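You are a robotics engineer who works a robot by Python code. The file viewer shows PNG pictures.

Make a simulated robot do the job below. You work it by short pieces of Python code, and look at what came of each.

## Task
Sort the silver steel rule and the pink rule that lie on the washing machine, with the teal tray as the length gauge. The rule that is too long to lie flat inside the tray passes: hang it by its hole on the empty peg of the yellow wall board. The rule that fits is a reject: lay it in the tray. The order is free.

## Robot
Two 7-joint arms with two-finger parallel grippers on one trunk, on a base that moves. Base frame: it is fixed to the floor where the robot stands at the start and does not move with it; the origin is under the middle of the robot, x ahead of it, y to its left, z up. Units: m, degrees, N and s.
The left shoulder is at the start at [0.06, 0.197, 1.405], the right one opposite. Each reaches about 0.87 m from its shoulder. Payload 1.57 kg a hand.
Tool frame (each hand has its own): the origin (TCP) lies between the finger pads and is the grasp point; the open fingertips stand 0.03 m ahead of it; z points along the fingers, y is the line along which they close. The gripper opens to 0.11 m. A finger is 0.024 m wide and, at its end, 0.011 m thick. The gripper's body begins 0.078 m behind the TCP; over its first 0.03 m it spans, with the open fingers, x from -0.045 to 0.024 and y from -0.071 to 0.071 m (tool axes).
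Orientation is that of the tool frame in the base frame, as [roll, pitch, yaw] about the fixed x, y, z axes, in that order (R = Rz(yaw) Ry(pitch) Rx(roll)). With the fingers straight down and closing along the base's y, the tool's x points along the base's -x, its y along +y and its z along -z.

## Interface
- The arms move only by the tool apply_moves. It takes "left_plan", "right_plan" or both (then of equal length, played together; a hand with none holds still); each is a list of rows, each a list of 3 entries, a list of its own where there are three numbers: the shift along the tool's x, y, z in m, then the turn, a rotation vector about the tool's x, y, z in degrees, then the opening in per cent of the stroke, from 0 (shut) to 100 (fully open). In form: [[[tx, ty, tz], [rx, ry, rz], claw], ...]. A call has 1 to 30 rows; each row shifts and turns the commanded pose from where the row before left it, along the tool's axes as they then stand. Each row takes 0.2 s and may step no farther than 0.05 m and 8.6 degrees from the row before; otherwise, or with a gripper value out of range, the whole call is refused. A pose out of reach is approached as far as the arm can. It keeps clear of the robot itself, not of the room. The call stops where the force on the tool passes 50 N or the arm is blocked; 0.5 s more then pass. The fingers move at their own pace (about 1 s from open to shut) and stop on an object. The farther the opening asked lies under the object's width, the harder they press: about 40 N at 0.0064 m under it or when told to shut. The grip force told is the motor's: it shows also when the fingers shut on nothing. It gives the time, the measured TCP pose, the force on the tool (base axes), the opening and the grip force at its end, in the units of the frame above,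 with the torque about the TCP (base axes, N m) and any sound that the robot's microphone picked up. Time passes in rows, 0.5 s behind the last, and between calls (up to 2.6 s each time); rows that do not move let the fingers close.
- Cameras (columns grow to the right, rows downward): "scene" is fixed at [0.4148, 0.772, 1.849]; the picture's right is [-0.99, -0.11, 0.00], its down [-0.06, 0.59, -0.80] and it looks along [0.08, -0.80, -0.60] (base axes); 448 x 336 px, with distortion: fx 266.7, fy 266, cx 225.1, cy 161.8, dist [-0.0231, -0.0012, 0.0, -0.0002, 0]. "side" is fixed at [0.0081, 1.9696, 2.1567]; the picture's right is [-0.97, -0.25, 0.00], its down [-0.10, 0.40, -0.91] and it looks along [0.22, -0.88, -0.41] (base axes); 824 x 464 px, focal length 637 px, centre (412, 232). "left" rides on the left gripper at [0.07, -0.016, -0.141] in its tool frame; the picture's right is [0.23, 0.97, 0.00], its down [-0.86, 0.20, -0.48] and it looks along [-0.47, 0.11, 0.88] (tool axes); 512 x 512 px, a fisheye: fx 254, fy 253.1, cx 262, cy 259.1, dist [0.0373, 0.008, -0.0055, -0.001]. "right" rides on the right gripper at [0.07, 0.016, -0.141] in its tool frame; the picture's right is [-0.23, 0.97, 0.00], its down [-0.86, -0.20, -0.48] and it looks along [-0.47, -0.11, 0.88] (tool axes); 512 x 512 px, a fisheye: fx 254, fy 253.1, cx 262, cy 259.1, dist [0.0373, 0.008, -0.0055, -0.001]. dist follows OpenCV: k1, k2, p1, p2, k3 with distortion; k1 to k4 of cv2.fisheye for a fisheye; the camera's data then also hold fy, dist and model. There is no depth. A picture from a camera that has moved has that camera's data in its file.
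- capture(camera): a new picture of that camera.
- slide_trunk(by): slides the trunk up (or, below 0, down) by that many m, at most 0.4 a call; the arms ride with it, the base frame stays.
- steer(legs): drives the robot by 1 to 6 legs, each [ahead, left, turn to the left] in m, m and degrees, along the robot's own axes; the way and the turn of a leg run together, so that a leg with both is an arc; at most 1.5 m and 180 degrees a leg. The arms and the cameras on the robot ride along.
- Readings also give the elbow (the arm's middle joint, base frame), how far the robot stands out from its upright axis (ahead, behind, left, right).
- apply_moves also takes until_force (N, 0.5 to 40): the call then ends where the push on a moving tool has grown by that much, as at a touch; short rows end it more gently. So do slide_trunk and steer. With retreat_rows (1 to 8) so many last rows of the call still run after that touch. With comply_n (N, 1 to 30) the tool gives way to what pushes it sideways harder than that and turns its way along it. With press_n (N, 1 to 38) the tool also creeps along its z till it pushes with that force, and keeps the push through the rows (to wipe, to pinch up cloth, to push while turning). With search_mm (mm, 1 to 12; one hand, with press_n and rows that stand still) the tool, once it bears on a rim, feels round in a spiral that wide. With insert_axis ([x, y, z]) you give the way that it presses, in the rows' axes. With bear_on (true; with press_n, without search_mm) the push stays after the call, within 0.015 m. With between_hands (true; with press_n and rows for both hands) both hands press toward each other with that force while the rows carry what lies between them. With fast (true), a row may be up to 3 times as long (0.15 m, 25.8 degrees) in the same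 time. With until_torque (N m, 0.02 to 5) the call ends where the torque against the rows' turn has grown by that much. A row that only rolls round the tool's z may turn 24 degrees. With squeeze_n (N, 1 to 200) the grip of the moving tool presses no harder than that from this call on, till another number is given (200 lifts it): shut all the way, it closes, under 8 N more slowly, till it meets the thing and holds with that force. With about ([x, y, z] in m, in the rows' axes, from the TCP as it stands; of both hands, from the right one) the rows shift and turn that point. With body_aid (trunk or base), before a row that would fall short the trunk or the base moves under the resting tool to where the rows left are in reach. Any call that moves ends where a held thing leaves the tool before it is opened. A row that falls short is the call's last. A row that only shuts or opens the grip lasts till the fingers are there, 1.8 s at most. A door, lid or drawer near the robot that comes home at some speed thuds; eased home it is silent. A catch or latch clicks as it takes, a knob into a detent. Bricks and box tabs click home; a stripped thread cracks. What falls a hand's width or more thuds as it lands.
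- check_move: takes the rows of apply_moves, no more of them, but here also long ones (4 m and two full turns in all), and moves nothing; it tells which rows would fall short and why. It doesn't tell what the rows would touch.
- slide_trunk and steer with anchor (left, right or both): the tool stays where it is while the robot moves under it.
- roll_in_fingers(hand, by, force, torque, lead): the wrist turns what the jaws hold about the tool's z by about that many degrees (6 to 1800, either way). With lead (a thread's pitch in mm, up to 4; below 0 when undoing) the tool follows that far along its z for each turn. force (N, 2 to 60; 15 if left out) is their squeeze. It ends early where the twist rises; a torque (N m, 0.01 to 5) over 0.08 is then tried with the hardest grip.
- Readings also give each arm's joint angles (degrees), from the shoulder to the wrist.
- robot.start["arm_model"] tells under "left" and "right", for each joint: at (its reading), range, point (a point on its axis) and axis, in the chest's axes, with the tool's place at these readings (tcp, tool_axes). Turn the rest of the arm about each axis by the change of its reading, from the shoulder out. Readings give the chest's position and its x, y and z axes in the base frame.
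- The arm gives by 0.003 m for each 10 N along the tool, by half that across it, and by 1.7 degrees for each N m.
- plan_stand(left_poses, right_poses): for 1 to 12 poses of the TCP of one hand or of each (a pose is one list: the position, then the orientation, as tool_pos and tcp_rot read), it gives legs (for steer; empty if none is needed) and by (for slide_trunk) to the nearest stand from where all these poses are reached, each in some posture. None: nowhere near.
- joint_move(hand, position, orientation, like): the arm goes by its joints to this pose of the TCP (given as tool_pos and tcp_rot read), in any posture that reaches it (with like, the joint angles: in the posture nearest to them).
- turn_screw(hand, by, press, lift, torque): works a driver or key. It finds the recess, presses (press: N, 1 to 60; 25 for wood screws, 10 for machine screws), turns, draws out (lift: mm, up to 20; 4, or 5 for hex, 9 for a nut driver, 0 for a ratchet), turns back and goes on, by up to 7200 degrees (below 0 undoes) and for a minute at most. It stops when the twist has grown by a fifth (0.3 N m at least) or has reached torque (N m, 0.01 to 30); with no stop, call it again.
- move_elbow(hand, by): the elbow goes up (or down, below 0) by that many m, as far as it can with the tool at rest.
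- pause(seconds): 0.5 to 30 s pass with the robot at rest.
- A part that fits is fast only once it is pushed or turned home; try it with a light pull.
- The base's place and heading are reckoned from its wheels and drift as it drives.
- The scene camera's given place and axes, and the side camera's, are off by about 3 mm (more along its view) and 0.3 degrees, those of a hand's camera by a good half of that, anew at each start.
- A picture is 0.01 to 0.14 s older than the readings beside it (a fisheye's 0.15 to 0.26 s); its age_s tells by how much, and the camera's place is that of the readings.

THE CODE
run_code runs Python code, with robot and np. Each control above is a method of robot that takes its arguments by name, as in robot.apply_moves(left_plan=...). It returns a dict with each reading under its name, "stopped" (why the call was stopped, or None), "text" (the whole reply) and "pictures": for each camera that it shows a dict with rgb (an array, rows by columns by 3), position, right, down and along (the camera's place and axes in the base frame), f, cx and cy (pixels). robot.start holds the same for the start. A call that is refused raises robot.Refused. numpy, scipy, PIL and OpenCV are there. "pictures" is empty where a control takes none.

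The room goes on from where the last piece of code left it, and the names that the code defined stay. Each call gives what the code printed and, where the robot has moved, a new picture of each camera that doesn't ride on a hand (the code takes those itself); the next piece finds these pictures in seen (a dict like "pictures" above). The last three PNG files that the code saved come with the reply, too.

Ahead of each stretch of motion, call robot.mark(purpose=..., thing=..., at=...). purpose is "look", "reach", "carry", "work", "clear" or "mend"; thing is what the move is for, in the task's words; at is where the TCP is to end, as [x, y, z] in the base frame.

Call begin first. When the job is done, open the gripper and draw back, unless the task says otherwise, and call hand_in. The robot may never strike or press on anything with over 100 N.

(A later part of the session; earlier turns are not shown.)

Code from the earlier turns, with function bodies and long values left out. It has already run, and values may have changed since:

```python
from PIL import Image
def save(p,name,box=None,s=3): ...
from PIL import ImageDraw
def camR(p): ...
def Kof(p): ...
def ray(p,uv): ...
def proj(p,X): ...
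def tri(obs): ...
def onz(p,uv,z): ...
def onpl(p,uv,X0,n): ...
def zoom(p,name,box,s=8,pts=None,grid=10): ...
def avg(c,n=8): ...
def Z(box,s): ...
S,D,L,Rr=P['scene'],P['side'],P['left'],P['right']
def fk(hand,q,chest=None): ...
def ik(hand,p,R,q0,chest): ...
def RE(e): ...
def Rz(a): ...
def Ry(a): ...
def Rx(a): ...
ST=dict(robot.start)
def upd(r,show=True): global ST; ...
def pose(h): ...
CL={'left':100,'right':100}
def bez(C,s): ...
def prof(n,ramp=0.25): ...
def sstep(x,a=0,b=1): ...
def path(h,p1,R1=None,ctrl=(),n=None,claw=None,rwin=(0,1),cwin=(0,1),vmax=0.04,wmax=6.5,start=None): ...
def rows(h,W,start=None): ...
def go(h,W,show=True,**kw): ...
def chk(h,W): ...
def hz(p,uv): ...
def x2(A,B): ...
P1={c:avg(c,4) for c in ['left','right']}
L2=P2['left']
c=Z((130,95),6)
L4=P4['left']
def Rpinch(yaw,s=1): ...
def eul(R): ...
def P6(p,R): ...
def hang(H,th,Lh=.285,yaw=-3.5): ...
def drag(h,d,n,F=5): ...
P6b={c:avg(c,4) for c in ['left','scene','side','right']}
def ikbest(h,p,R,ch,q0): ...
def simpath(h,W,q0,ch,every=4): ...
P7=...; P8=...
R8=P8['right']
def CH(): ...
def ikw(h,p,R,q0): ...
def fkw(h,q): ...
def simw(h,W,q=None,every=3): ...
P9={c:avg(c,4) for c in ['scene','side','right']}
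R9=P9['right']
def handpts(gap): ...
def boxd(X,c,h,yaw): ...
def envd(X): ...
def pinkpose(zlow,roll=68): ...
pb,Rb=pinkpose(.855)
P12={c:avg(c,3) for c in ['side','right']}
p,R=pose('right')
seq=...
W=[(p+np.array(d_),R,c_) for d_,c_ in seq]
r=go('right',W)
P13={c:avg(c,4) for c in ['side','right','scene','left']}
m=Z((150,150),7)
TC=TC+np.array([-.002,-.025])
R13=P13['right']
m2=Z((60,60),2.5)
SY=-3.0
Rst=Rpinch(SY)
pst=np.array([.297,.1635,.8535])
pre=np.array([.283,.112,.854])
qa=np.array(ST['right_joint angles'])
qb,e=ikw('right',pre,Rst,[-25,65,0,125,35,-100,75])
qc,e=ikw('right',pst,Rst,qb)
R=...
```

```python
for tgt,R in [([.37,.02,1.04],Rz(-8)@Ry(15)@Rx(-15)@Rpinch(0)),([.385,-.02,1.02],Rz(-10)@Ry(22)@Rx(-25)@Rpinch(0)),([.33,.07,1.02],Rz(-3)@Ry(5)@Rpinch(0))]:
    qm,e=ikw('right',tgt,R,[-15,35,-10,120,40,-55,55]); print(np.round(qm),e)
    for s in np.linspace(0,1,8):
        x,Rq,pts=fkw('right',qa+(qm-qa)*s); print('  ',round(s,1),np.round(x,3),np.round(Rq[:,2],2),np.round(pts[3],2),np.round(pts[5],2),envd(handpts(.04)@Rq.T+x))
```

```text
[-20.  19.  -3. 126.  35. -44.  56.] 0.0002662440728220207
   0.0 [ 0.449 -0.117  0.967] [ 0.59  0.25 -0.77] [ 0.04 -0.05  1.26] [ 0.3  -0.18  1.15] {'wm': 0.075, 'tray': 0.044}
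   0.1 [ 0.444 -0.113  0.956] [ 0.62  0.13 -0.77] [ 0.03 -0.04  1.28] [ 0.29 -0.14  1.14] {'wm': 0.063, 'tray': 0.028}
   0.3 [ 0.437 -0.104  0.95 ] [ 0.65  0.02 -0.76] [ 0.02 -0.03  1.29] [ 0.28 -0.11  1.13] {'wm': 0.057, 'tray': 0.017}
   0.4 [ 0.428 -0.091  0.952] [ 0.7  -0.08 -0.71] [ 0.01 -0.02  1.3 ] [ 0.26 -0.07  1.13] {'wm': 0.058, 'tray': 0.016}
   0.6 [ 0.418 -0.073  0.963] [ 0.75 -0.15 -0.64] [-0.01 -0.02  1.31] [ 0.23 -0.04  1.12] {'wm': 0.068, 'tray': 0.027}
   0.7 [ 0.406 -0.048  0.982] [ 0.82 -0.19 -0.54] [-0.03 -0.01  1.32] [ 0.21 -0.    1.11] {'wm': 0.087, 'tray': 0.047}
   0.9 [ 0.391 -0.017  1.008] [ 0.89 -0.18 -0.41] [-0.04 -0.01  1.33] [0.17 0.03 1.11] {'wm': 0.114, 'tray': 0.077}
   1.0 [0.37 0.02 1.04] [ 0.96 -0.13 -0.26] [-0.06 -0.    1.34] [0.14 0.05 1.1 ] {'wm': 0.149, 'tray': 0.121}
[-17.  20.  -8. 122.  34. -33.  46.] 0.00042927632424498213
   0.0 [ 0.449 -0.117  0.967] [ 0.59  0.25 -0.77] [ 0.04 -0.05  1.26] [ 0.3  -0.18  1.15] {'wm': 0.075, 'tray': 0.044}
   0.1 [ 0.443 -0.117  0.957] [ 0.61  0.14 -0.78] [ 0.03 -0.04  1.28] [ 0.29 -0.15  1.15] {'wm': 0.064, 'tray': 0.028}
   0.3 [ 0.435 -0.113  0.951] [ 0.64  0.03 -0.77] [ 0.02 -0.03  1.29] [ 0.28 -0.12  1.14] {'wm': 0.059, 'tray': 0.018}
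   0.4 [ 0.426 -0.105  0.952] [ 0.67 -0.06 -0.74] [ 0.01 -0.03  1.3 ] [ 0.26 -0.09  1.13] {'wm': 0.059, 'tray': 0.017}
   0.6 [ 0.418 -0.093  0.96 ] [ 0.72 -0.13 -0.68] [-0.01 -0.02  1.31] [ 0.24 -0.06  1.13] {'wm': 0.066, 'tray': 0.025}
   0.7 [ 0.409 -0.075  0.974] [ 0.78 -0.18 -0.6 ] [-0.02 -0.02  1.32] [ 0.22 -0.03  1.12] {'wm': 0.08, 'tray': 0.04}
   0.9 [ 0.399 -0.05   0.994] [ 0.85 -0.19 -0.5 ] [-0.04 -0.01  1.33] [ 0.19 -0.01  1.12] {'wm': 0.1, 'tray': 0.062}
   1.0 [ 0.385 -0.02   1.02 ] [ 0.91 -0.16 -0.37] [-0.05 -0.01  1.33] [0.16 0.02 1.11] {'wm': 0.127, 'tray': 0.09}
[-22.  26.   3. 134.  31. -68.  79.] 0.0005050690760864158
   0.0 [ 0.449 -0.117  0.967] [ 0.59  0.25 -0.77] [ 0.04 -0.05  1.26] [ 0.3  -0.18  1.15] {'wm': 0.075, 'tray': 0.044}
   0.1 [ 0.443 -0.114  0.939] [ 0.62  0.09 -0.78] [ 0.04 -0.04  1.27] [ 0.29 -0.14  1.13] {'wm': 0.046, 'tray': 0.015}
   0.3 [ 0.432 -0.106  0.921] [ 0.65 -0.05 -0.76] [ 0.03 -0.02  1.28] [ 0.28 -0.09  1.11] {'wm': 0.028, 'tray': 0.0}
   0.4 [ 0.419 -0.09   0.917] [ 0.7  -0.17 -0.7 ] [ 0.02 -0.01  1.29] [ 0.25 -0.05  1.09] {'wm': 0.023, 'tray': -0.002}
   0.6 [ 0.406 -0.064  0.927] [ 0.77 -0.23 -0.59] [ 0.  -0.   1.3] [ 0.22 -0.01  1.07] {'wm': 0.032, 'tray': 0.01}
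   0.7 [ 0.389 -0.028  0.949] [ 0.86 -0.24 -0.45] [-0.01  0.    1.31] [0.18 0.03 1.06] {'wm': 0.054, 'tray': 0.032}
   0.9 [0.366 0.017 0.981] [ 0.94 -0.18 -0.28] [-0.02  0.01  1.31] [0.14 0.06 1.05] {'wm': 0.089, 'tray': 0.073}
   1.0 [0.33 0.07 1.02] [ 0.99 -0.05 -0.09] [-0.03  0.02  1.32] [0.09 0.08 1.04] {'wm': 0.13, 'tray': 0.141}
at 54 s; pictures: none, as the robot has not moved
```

```python
tgt=[.39,.02,1.075]; Rm=Rz(-8)@Ry(15)@Rx(-15)@Rpinch(0)
qm,e=ikw('right',tgt,Rm,[-15,25,-10,120,35,-40,55]); print(np.round(qm),e)
cl=[]
for s in np.linspace(0,1,20):
    x,Rq,pts=fkw('right',qa+(qm-qa)*s); cl.append(min(envd(handpts(.04)@Rq.T+x).values()))
print(min(cl))
pre=np.array([.283,.112,.855])
Wt=path('right',pre,Rst,ctrl=[[.30,.09,1.04],[.283,.112,.95]],claw=34,rwin=(0,.85),start=(np.array(tgt),Rm))
print([min(envd(handpts(.04)@Rq.T+q).values()) for q,Rq,c_ in Wt]); simw('right',Wt,qm)
if min(cl)>.025:
    robot.mark(purpose='reach',thing='silver steel rule',at=[.297,.1635,.8535])
    r=upd(robot.joint_move(hand='right',position=tgt,orientation=eul(Rm),like=[float(x) for x in qm]))
    P14={c:avg(c,6) for c in ['right']}
    W=path('right',pre,Rst,ctrl=[[.30,.09,1.04],[.283,.112,.95]],claw=34,rwin=(0,.85))
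    t=robot.check_move(right_plan=rows('right',W))['text']; print(t)
    if 'every row' in t and not r['stopped'] and r['right_joint angles'][5]<-15:
        r=go('right',W)
    P15={c:avg(c,4) for c in ['side','right','scene','left']}
    zoom(P14['right'],'a.png',(0,0,512,512),2,grid=50)
    zoom(P15['right'],'b.png',(0,0,512,512),2,grid=50)
```

```text
[-21.  17.  -6. 120.  39. -37.  50.] 0.00026048345588606435
0.036
[0.149, 0.148, 0.145, 0.121, 0.091, 0.06, 0.032, 0.028, 0.028]
   0 [-22.  17.  -5. 123.  40. -40.  51.] 0.0 el [-0.07 -0.    1.34] wr [0.15 0.06 1.13] tcp [0.38  0.028 1.071]
   3 [-29.  26.   1. 135.  38. -67.  71.] 0.0 el [-0.04  0.03  1.32] wr [0.07 0.1  1.04] tcp [0.312 0.084 1.008]
   6 [-34.  53.   2. 130.  39. -94.  91.] 0.0 el [0.03 0.11 1.21] wr [0.04 0.12 0.9 ] tcp [0.285 0.11  0.901]
   8 [-35.  63.   1. 125.  40. -97.  94.] 0.0 el [0.05 0.12 1.17] wr [0.04 0.12 0.85] tcp [0.283 0.112 0.855]
t: 57.1
left_tool_pos: [0.2939, 0.2929, 1.3473]
left_tcp_rot: [-178.5, 67.8, 146.8]
left_contact_force: [-1.2, 0.2, 0.1]
left_moment: [-0.01, 0.03, 0.0]
left_finger_gap: 0.0
left_gripper_force: 8.5
left_joint angles: [-0.2, -5.9, -12.4, 88.5, 55.0, 55.0, -62.5]
left_elbow: [-0.1865, 0.3548, 1.3679]
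right_tool_pos: [0.3895, 0.021, 1.0753]
right_tcp_rot: [105.7, 14.6, 86.0]
right_contact_force: [0.5, 0.0, 0.0]
right_moment: [-0.01, -0.02, -0.04]
right_finger_gap: 0.0398
right_gripper_force: 0.1
right_joint angles: [-20.6, 16.5, -5.2, 120.6, 40.0, -37.0, 49.3]
right_elbow: [-0.0754, -0.0032, 1.3421]
trunk travel left (down, up): [-0.55, 0.44]
robot x, y, heading: [-0.2459, 0.1492, 0.6]
stands out: [0.677, 0.325, 0.333, 0.304]
chest position: [-0.2478, 0.1493, 1.0541]
chest axes: [[1.0, 0.0062, -0.0017], [-0.0062, 1.0, -0.0005], [0.0017, 0.0005, 1.0]]
every row is in reach
t: 59.2
left_tool_pos: [0.2938, 0.2934, 1.3469]
left_tcp_rot: [-178.5, 67.7, 146.9]
left_contact_force: [-0.1, -0.7, 0.4]
left_moment: [0.03, 0.0, 0.0]
left_finger_gap: 0.0
left_gripper_force: 8.8
left_joint angles: [-0.2, -5.9, -12.4, 88.4, 54.9, 55.0, -62.4]
left_elbow: [-0.1865, 0.3548, 1.3679]
right_tool_pos: [0.2837, 0.1107, 0.8546]
right_tcp_rot: [89.6, 0.0, 87.0]
right_contact_force: [0.2, -0.1, 0.0]
right_moment: [0.0, -0.01, 0.03]
right_finger_gap: 0.0371
right_gripper_force: 0.1
right_joint angles: [-27.8, 63.3, 8.0, 125.1, 35.2, -101.3, 88.7]
right_elbow: [0.067, 0.0974, 1.1596]
right joints allow a turn about the tool's z of: [170.0, 0.0]
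trunk travel left (down, up): [-0.55, 0.44]
robot x, y, heading: [-0.2458, 0.1492, 0.6]
stands out: [0.576, 0.325, 0.334, 0.304]
chest position: [-0.2474, 0.1498, 1.0532]
chest axes: [[1.0, 0.0061, -0.0019], [-0.0061, 1.0, -0.0009], [0.0019, 0.0009, 1.0]]
at 59 s; pictures: scene, side, a.png, b.png
```

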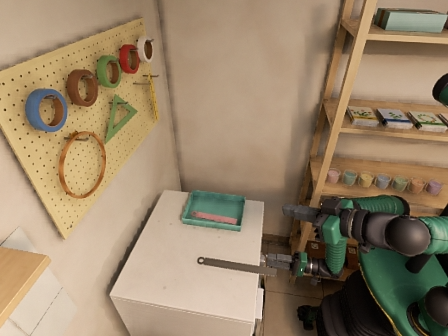

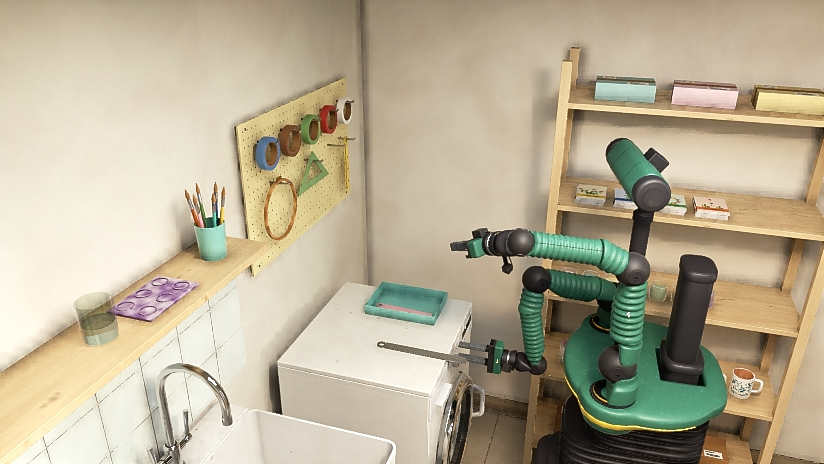

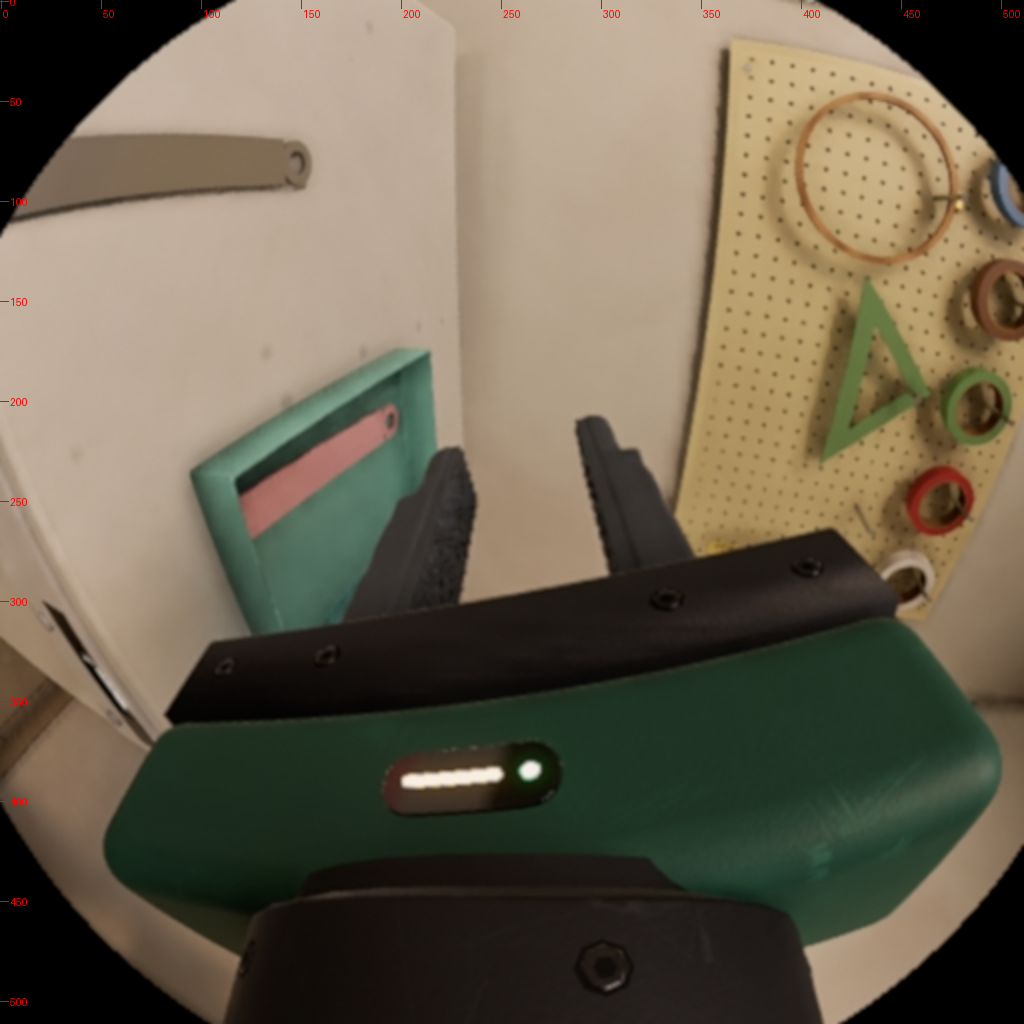

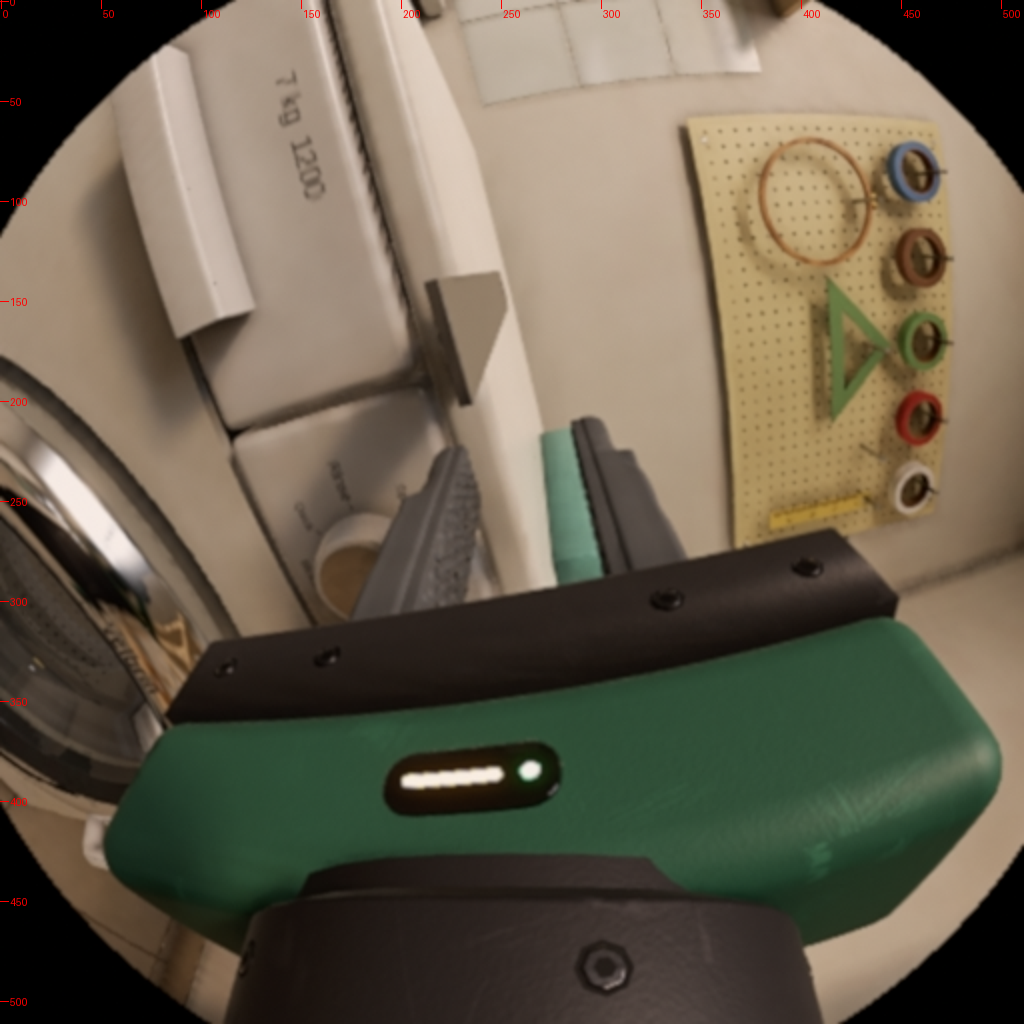

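```python
R14=P14['right'];R15=P15['right']
pts=[[.273,.1475,.854],[.275,.181,.854],[.273,.1475,.851],[.586,.146,.854]]
zoom(R15,'a.png',(195,115,305,235),8,pts=proj(R15,pts))
def mosaic(items,name,s=12,w=40):
    ims=[]
    for it in items:
        p,cu=it[0],it[1]; x0=int(round(cu[0]))-w//2;y0=int(round(cu[1]))-w//2
        zoom(p,'/tmp/t.png',(x0,y0,x0+w,y0+w),s,pts=it[2] if len(it)>2 else None); ims.append(Image.open('/tmp/t.png').copy()); print('box',(x0,y0))
    n=len(ims); c=min(n,3); M=Image.new('RGB',(c*w*s,-(-n//c)*w*s))
    for i,im in enumerate(ims): M.paste(im,((i%c)*w*s,(i//c)*w*s))
    M.save(name)
pg=[.88,-.275,1.445]
mosaic([(q,proj(q,pg)) for q in [P7['left'],P8['left'],R14,R15,P7['scene'],P7['side']]],'b.png')
mosaic([(R14,(148,82),proj(R14,[.586,.146,.854])),(R13,(396,142),proj(R13,[.586,.146,.854]))],'c.png')
```

```text
box (179, 164)
box (184, 230)
box (411, 243)
box (417, 208)
box (121, 64)
box (317, 125)
box (128, 62)
box (376, 122)
at 59 s; pictures: b.png, t.png, c.png
```

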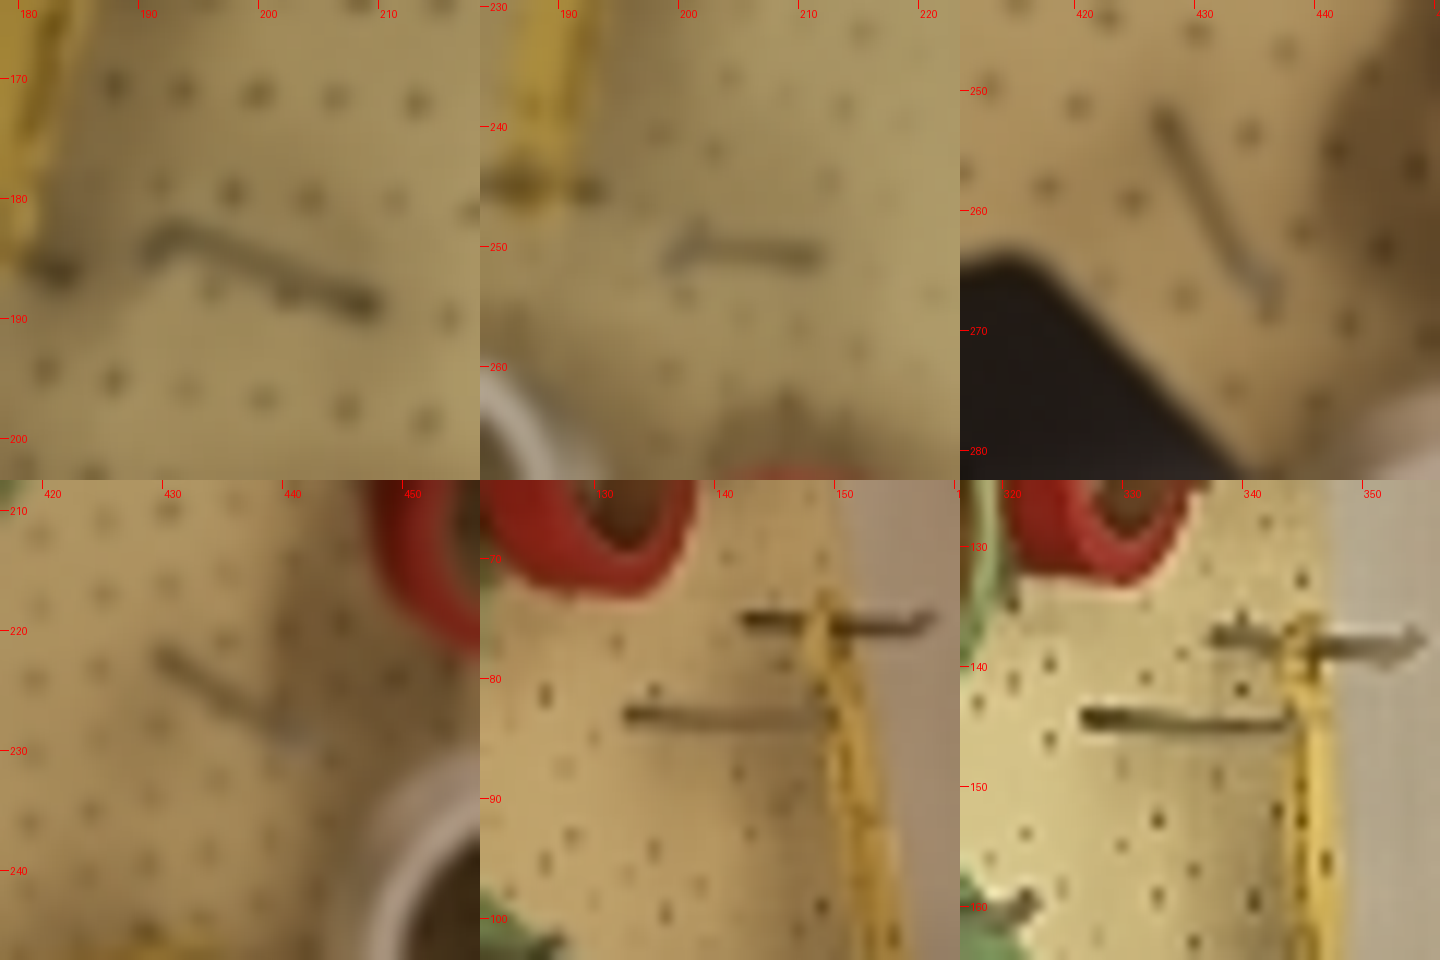

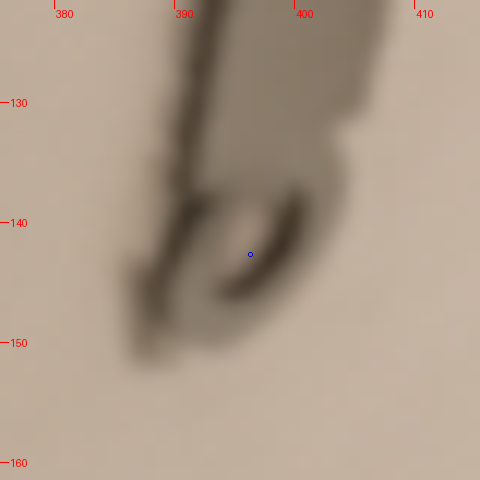

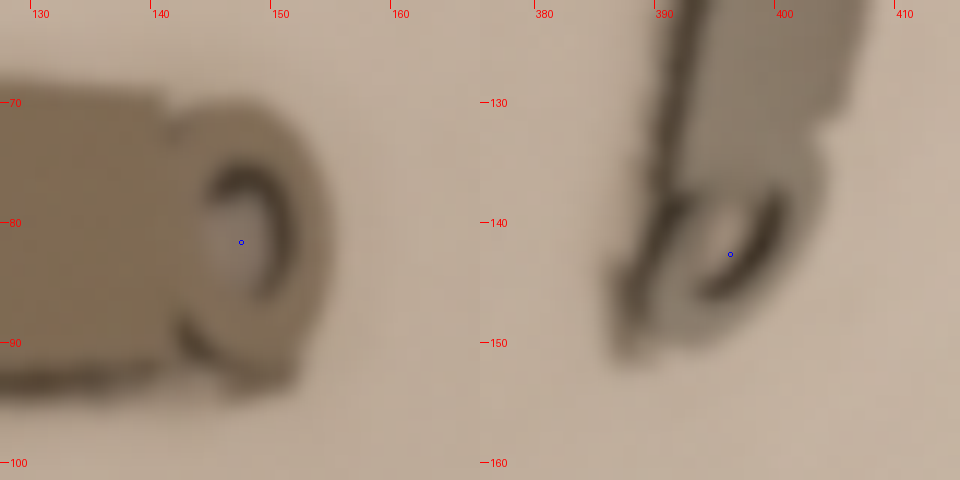

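```python
def mosaic(items,name,s=12,w=40):
    ims=[];boxes=[]
    for it in items:
        p,cu=it[0],it[1]; x0=int(round(cu[0]))-w//2;y0=int(round(cu[1]))-w//2; boxes.append((x0,y0))
        im=Image.fromarray(np.clip(p['rgb'],0,255).astype(np.uint8)).crop((x0,y0,x0+w,y0+w)).resize((w*s,w*s),Image.BICUBIC); d=ImageDraw.Draw(im)
        if len(it)>2:
            for u in np.atleast_2d(it[2]):
                X=(u[0]-x0+.5)*s;Y=(u[1]-y0+.5)*s; d.ellipse([X-2,Y-2,X+2,Y+2],outline=(0,0,255))
        ims.append(im)
    n=len(ims); c=min(n,3); M=Image.new('RGB',(c*w*s,-(-n//c)*w*s))
    for i,im in enumerate(ims): M.paste(im,((i%c)*w*s,(i//c)*w*s))
    M.save(name)
    def back(X,Y):
        i=int(X//(w*s))+c*int(Y//(w*s)); return items[i][0],((X%(w*s))/s+boxes[i][0]-.5,(Y%(w*s))/s+boxes[i][1]-.5)
    return back
B=mosaic([(q,proj(q,pg)) for q in [P7['left'],P8['left'],R14,R15,P7['scene'],P7['side']]],'b.png')
OB={'base':[B(374,306),B(817,257),B(1163,116),B(160,657),B(627,714),B(1085,718)],
'bend':[B(176,235),B(697,247),B(1253,292),B(275,733),B(795,722),B(1272,728)],
'tip':[B(148,254),B(678,262),B(1274,303),B(297,740),(L,c(266,503))]}
for k_,v in OB.items(): X,e=tri(v); print(k_,np.round(X,4),e)
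zoom(R15,'a.png',(195,115,305,235),8,pts=proj(R15,pts))
```

```text
base [ 0.9215 -0.2716  1.4449] [array([ 0.1, -0.7]), array([0.3, 0.1]), array([0.1, 1.5]), array([1.5, 0.7]), array([-1.2,  1.2]), array([-0.4, -0.1])]
bend [ 0.8567 -0.27    1.4464] [array([ 0.6, -0.3]), array([-0.6,  0.6]), array([-1.1, -0.8]), array([1.7, 1.2]), array([-0.6,  0.9]), array([-0.4, -0. ])]
tip [ 0.5665 -0.0433  1.3473] [array([ -11.1, -123.1]), array([ -5.8, -27.5]), array([ 45.3, -17.4]), array([ 46.2, -24.5]), array([-47. ,  63.5])]
at 59 s; pictures: b.png, a.png
```

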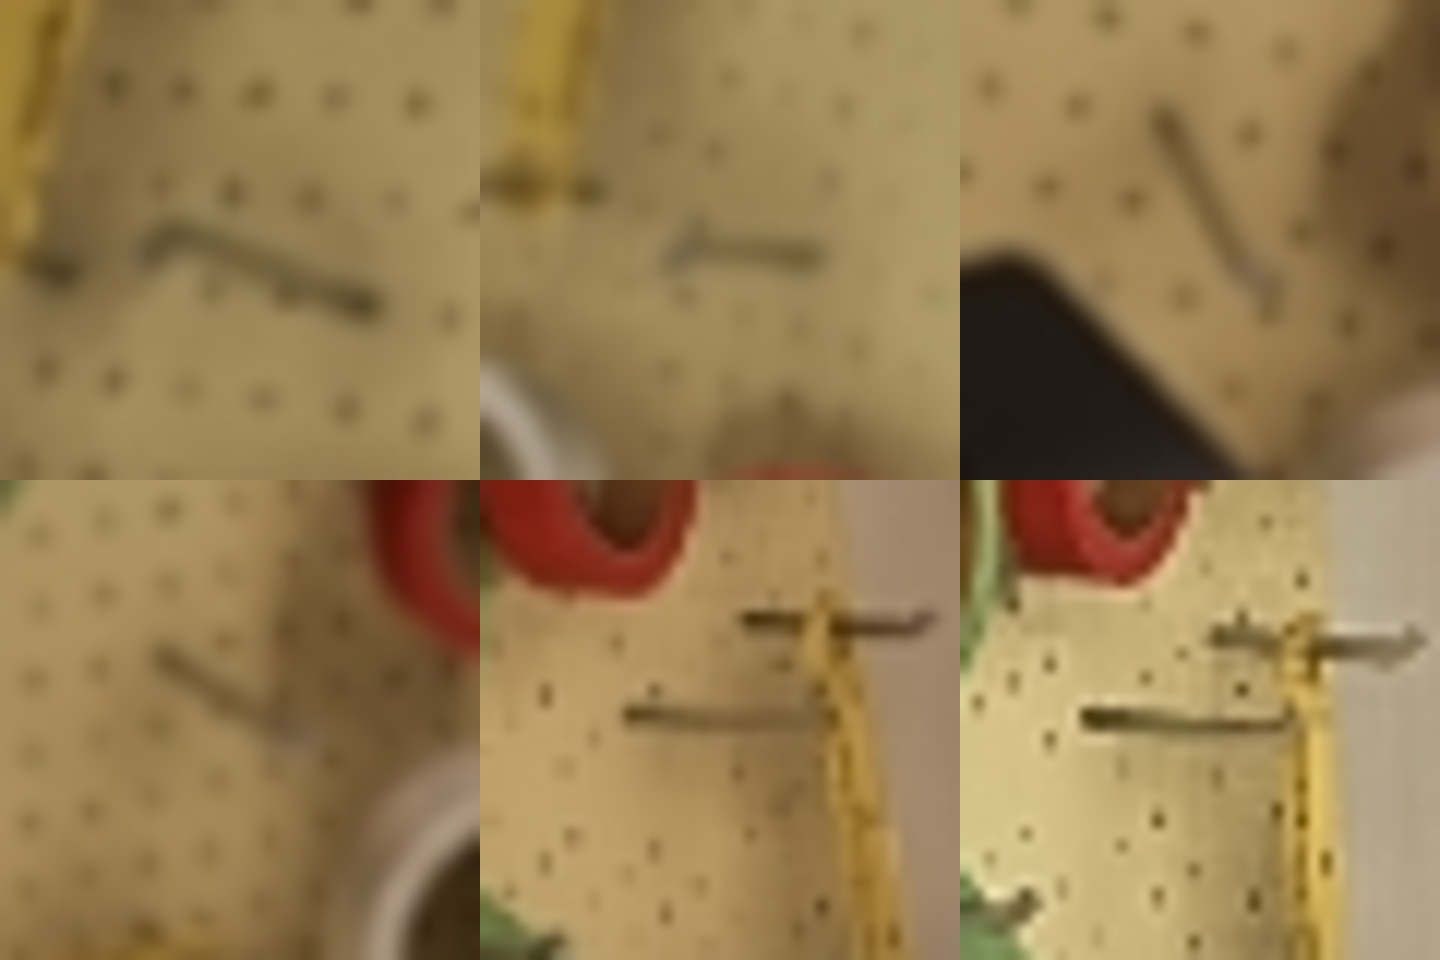

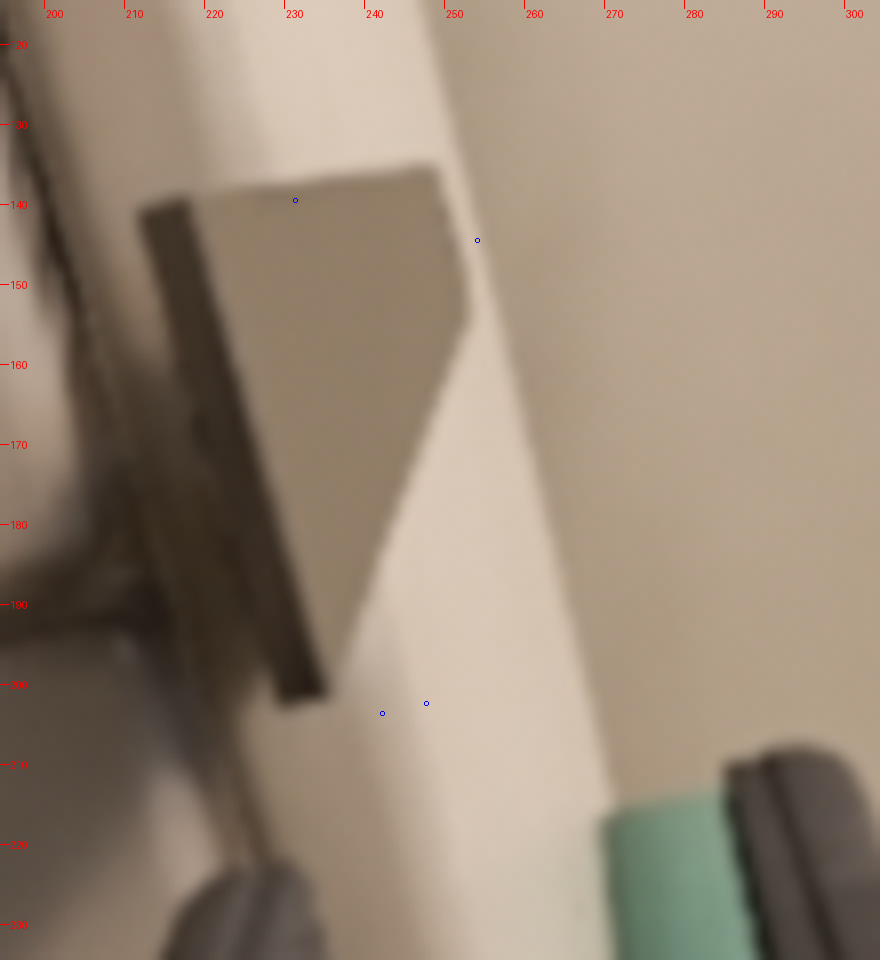

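```python
c=Z((0,280),7); OB['tip'][-1]=(L,c(266,503)); print(tri(OB['tip']))
n_=Z((195,115),8)
for nm,uv,x in [('endL top',(190,196),.275),('endR top',(330,698),.273),('endL bot',(138,212),.275),('endR bot',(279,708),.273),('shoulderL',(436,164),.57),('shoulderR',(472,318),.57)]:
    print(nm,np.round(onpl(R15,n_(*uv),[x,0,0],[1,0,0]),4))
nw=Rz(-3.5)[:,0]
for uv in [(420,0),(520,400),(612,780)]: print('wm back edge',np.round(onpl(R15,n_(*uv),[.904,.3235,0],nw),4))
for uv in [(225,30),(275,170),(400,650),(470,940)]: print('wm front top',np.round(onpl(R15,n_(*uv),[.347,.16,0],nw),4))
print('tray bottom',np.round(onpl(R15,n_(603,820),[.431,-.026,0],nw),4))
print(R15['position'],ST['right_tool_pos'])
p,R=pose('right'); g_=ST['right_finger_gap']/2
tips=[p+R@np.array([.012*sx,g_*sy,.03]) for sx in(1,-1) for sy in (1,-1)]
print((proj(R15,tips)+.5-[195,115])*8)
zoom(P15['side'],'b.png',(440,330,520,385),14,pts=proj(P15['side'],tips+pts[:2]))
zoom(P9['side'],'c.png',(440,310,520,365),14,pts=proj(P9['side'],[np.array([0.2761,-0.0134,0.8535])+RE([89.8,-.4,146.9])@np.array([.012*sx,.0217*sy,.03]) for sx in(1,-1) for sy in (1,-1)]))
```

```text
(array([ 0.85155037, -0.26938483,  1.45001716]), [array([ 1.3, -1. ]), array([-0. ,  0.3]), array([-1.2, -0.6]), array([1.5, 0.9]), array([-0.3,  0.7])])
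endL top [0.275  0.183  0.8478]
endR top [0.273  0.1494 0.8479]
endL bot [0.275  0.1829 0.8444]
endR bot [0.273  0.1495 0.8445]
shoulderL [0.57   0.1648 0.8501]
shoulderR [0.57   0.1321 0.8497]
wm back edge [0.8968 0.2054 0.8445]
wm back edge [0.8877 0.0567 0.8455]
wm back edge [ 0.8785 -0.0931  0.8467]
wm front top [0.3491 0.1947 0.8434]
wm front top [0.3482 0.1803 0.8447]
wm front top [0.3452 0.1306 0.8446]
wm front top [0.3432 0.0979 0.8439]
tray bottom [0.4369 0.0703 0.8571]
[0.1459 0.1882 0.8684] [0.2837, 0.1107, 0.8546]
[[ 727.55553558  781.9957753 ]
 [ 322.63749543  869.71407834]
 [ 775.30825921 1020.87820943]
 [ 390.35888751 1099.84625967]]
at 59 s; pictures: b.png, c.png
```

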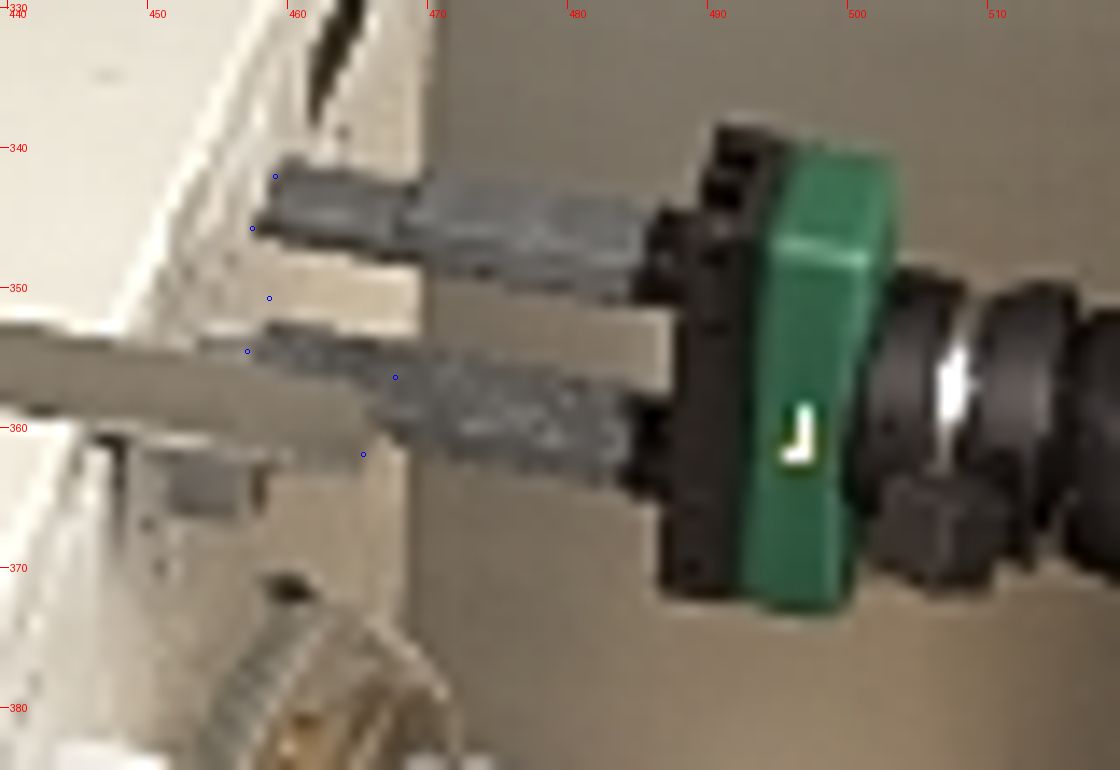

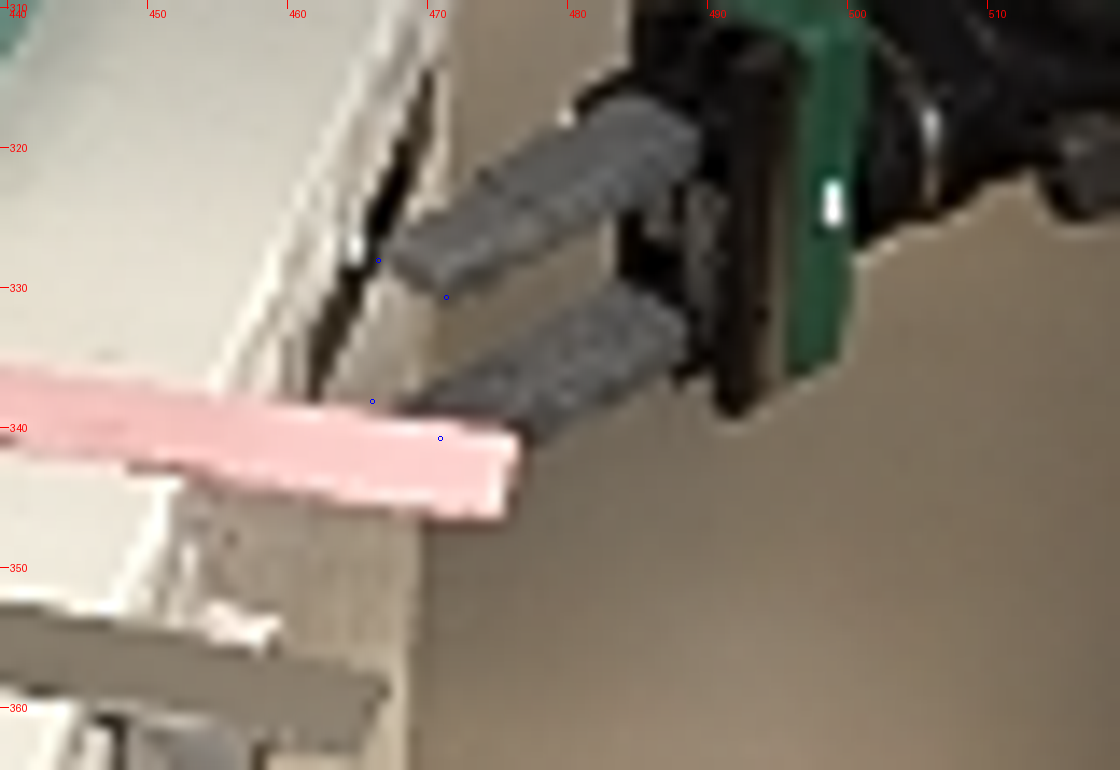

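```python
print(R9['position'])
p,R=pose('right')
Rst=Rpinch(-3.4)
W=path('right',p+np.array([.015,.054,-.005]),Rst,ctrl=[p+np.array([.002,.035,-.005])],n=6,claw=20)
r=go('right',W,show=False); print(r['stopped'],r['right_tool_pos'],r['right_tcp_rot'],r['right_contact_force'])
P16a=avg('right',4)
if not r['stopped']:
    r=upd(robot.apply_moves(right_plan=[[[0,0,0],[0,0,0],0]])); CL['right']=0
P16={c:avg(c,4) for c in ['scene','side','right','left']}
print(P16['right']['position'])
zoom(P16['right'],'a.png',(190,120,330,300),6)
zoom(P16['side'],'b.png',(360,300,530,400),7,grid=20)
zoom(P16['scene'],'c.png',(180,220,330,310),7,grid=20)
```

```text
[ 0.1411 -0.0946  0.8703]
None [0.2977, 0.1645, 0.8498] [90.2, 0.1, 86.8] [-0.2, -0.2, 0.1]
t: 61.3
left_tool_pos: [0.2929, 0.2925, 1.3477]
left_tcp_rot: [-178.5, 67.6, 146.8]
left_contact_force: [0.2, -0.1, 0.4]
left_mean force: [0.02, -0.02, 0.24]
left_moment: [0.01, 0.01, 0.0]
left_finger_gap: 0.0
left_gripper_force: 8.3
left_joint angles: [-0.2, -5.9, -12.4, 88.6, 55.0, 54.9, -62.5]
left_elbow: [-0.1891, 0.3549, 1.3669]
right_tool_pos: [0.2989, 0.1654, 0.8518]
right_tcp_rot: [89.9, 0.0, 86.8]
right_contact_force: [-0.7, -0.1, 3.6]
right_mean force: [0.04, -0.15, 1.21]
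right_moment: [0.01, -0.16, -0.03]
right_finger_gap: 0.0036
right_gripper_force: 39.3
right_joint angles: [-26.8, 65.6, 16.0, 115.9, 36.2, -99.4, 78.7]
right_elbow: [0.0705, 0.097, 1.1541]
right joints allow a turn about the tool's z of: [160.0, 0.0]
trunk travel left (down, up): [-0.55, 0.44]
robot x, y, heading: [-0.2458, 0.1492, 0.6]
stands out: [0.579, 0.325, 0.334, 0.304]
chest position: [-0.2483, 0.1497, 1.0538]
chest axes: [[1.0, 0.0062, -0.0013], [-0.0062, 1.0, -0.001], [0.0013, 0.001, 1.0]]
[0.1613 0.2428 0.8676]
at 61 s; pictures: scene, side, a.png, b.png, c.png
```

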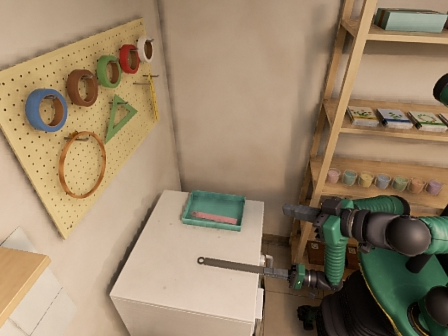

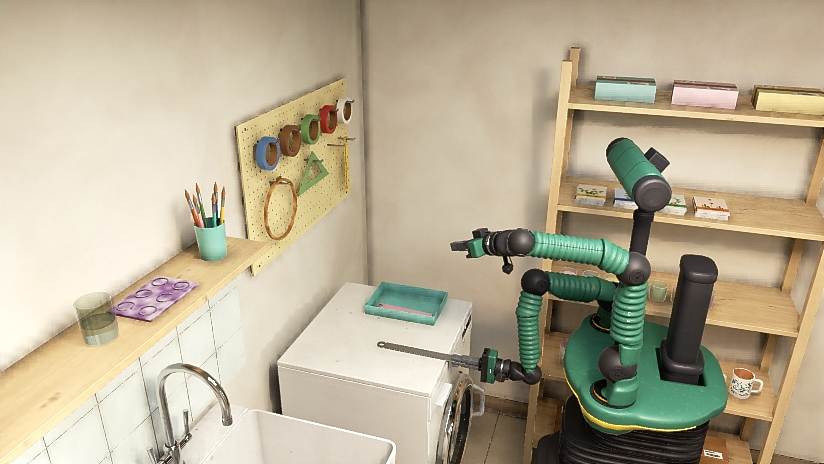

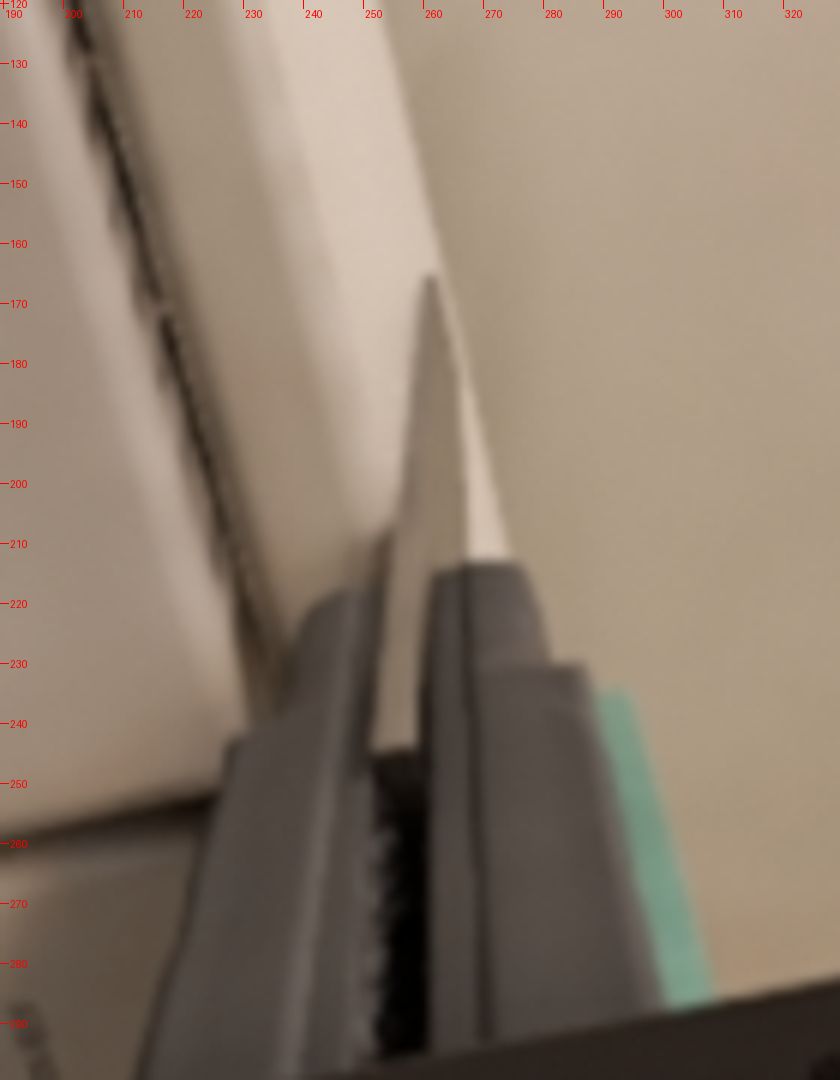

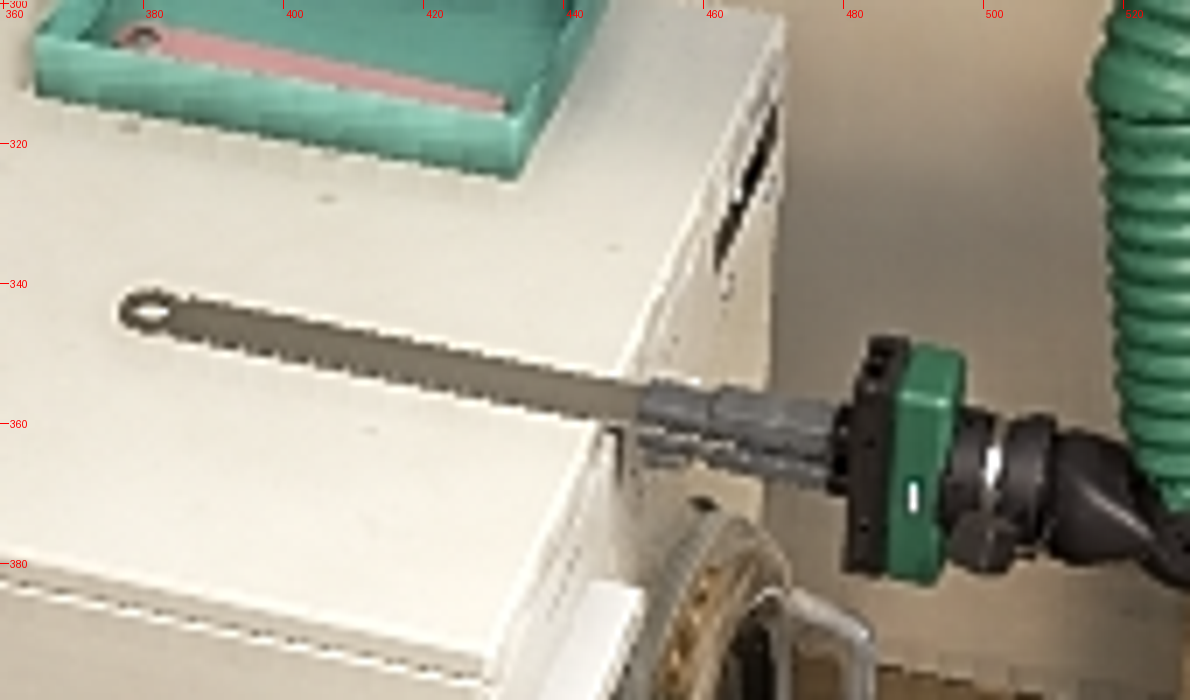

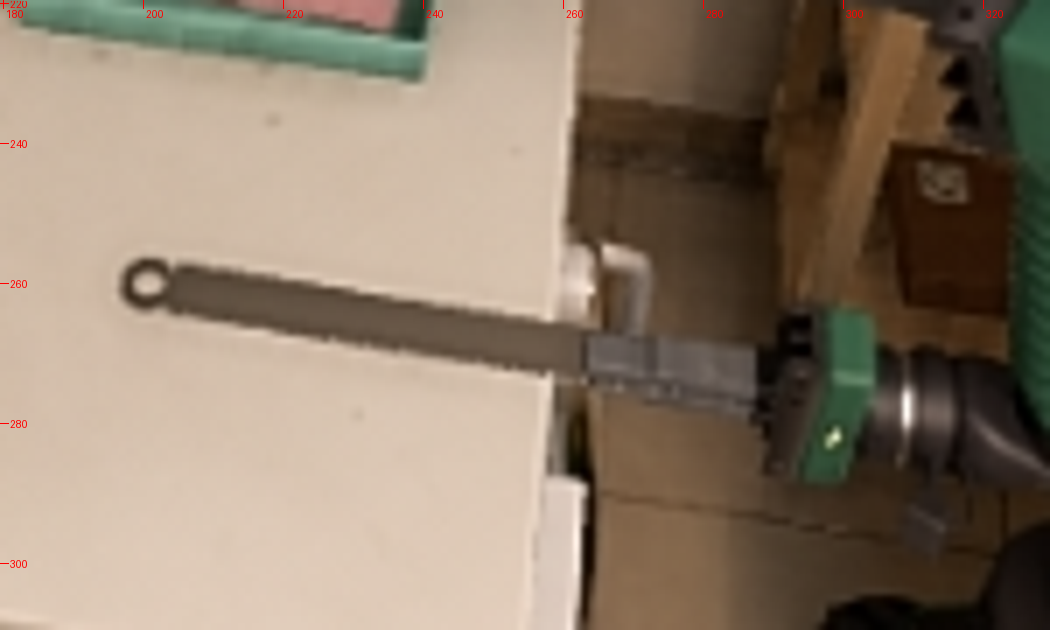

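```python
def gam(p,g=.55): q=dict(p); q['rgb']=np.clip((p['rgb']/255)**g*255,0,255); return q
B=mosaic([(gam(P1['right']),(285,105)),(gam(R8),(285,110)),(gam(P6b['left']),(250,70)),(gam(P16['scene']),(320,280)),(gam(L2),(215,90)),(gam(L4),(260,80))],'a.png',s=4,w=120)
```

```text
at 61 s; pictures: a.png
```

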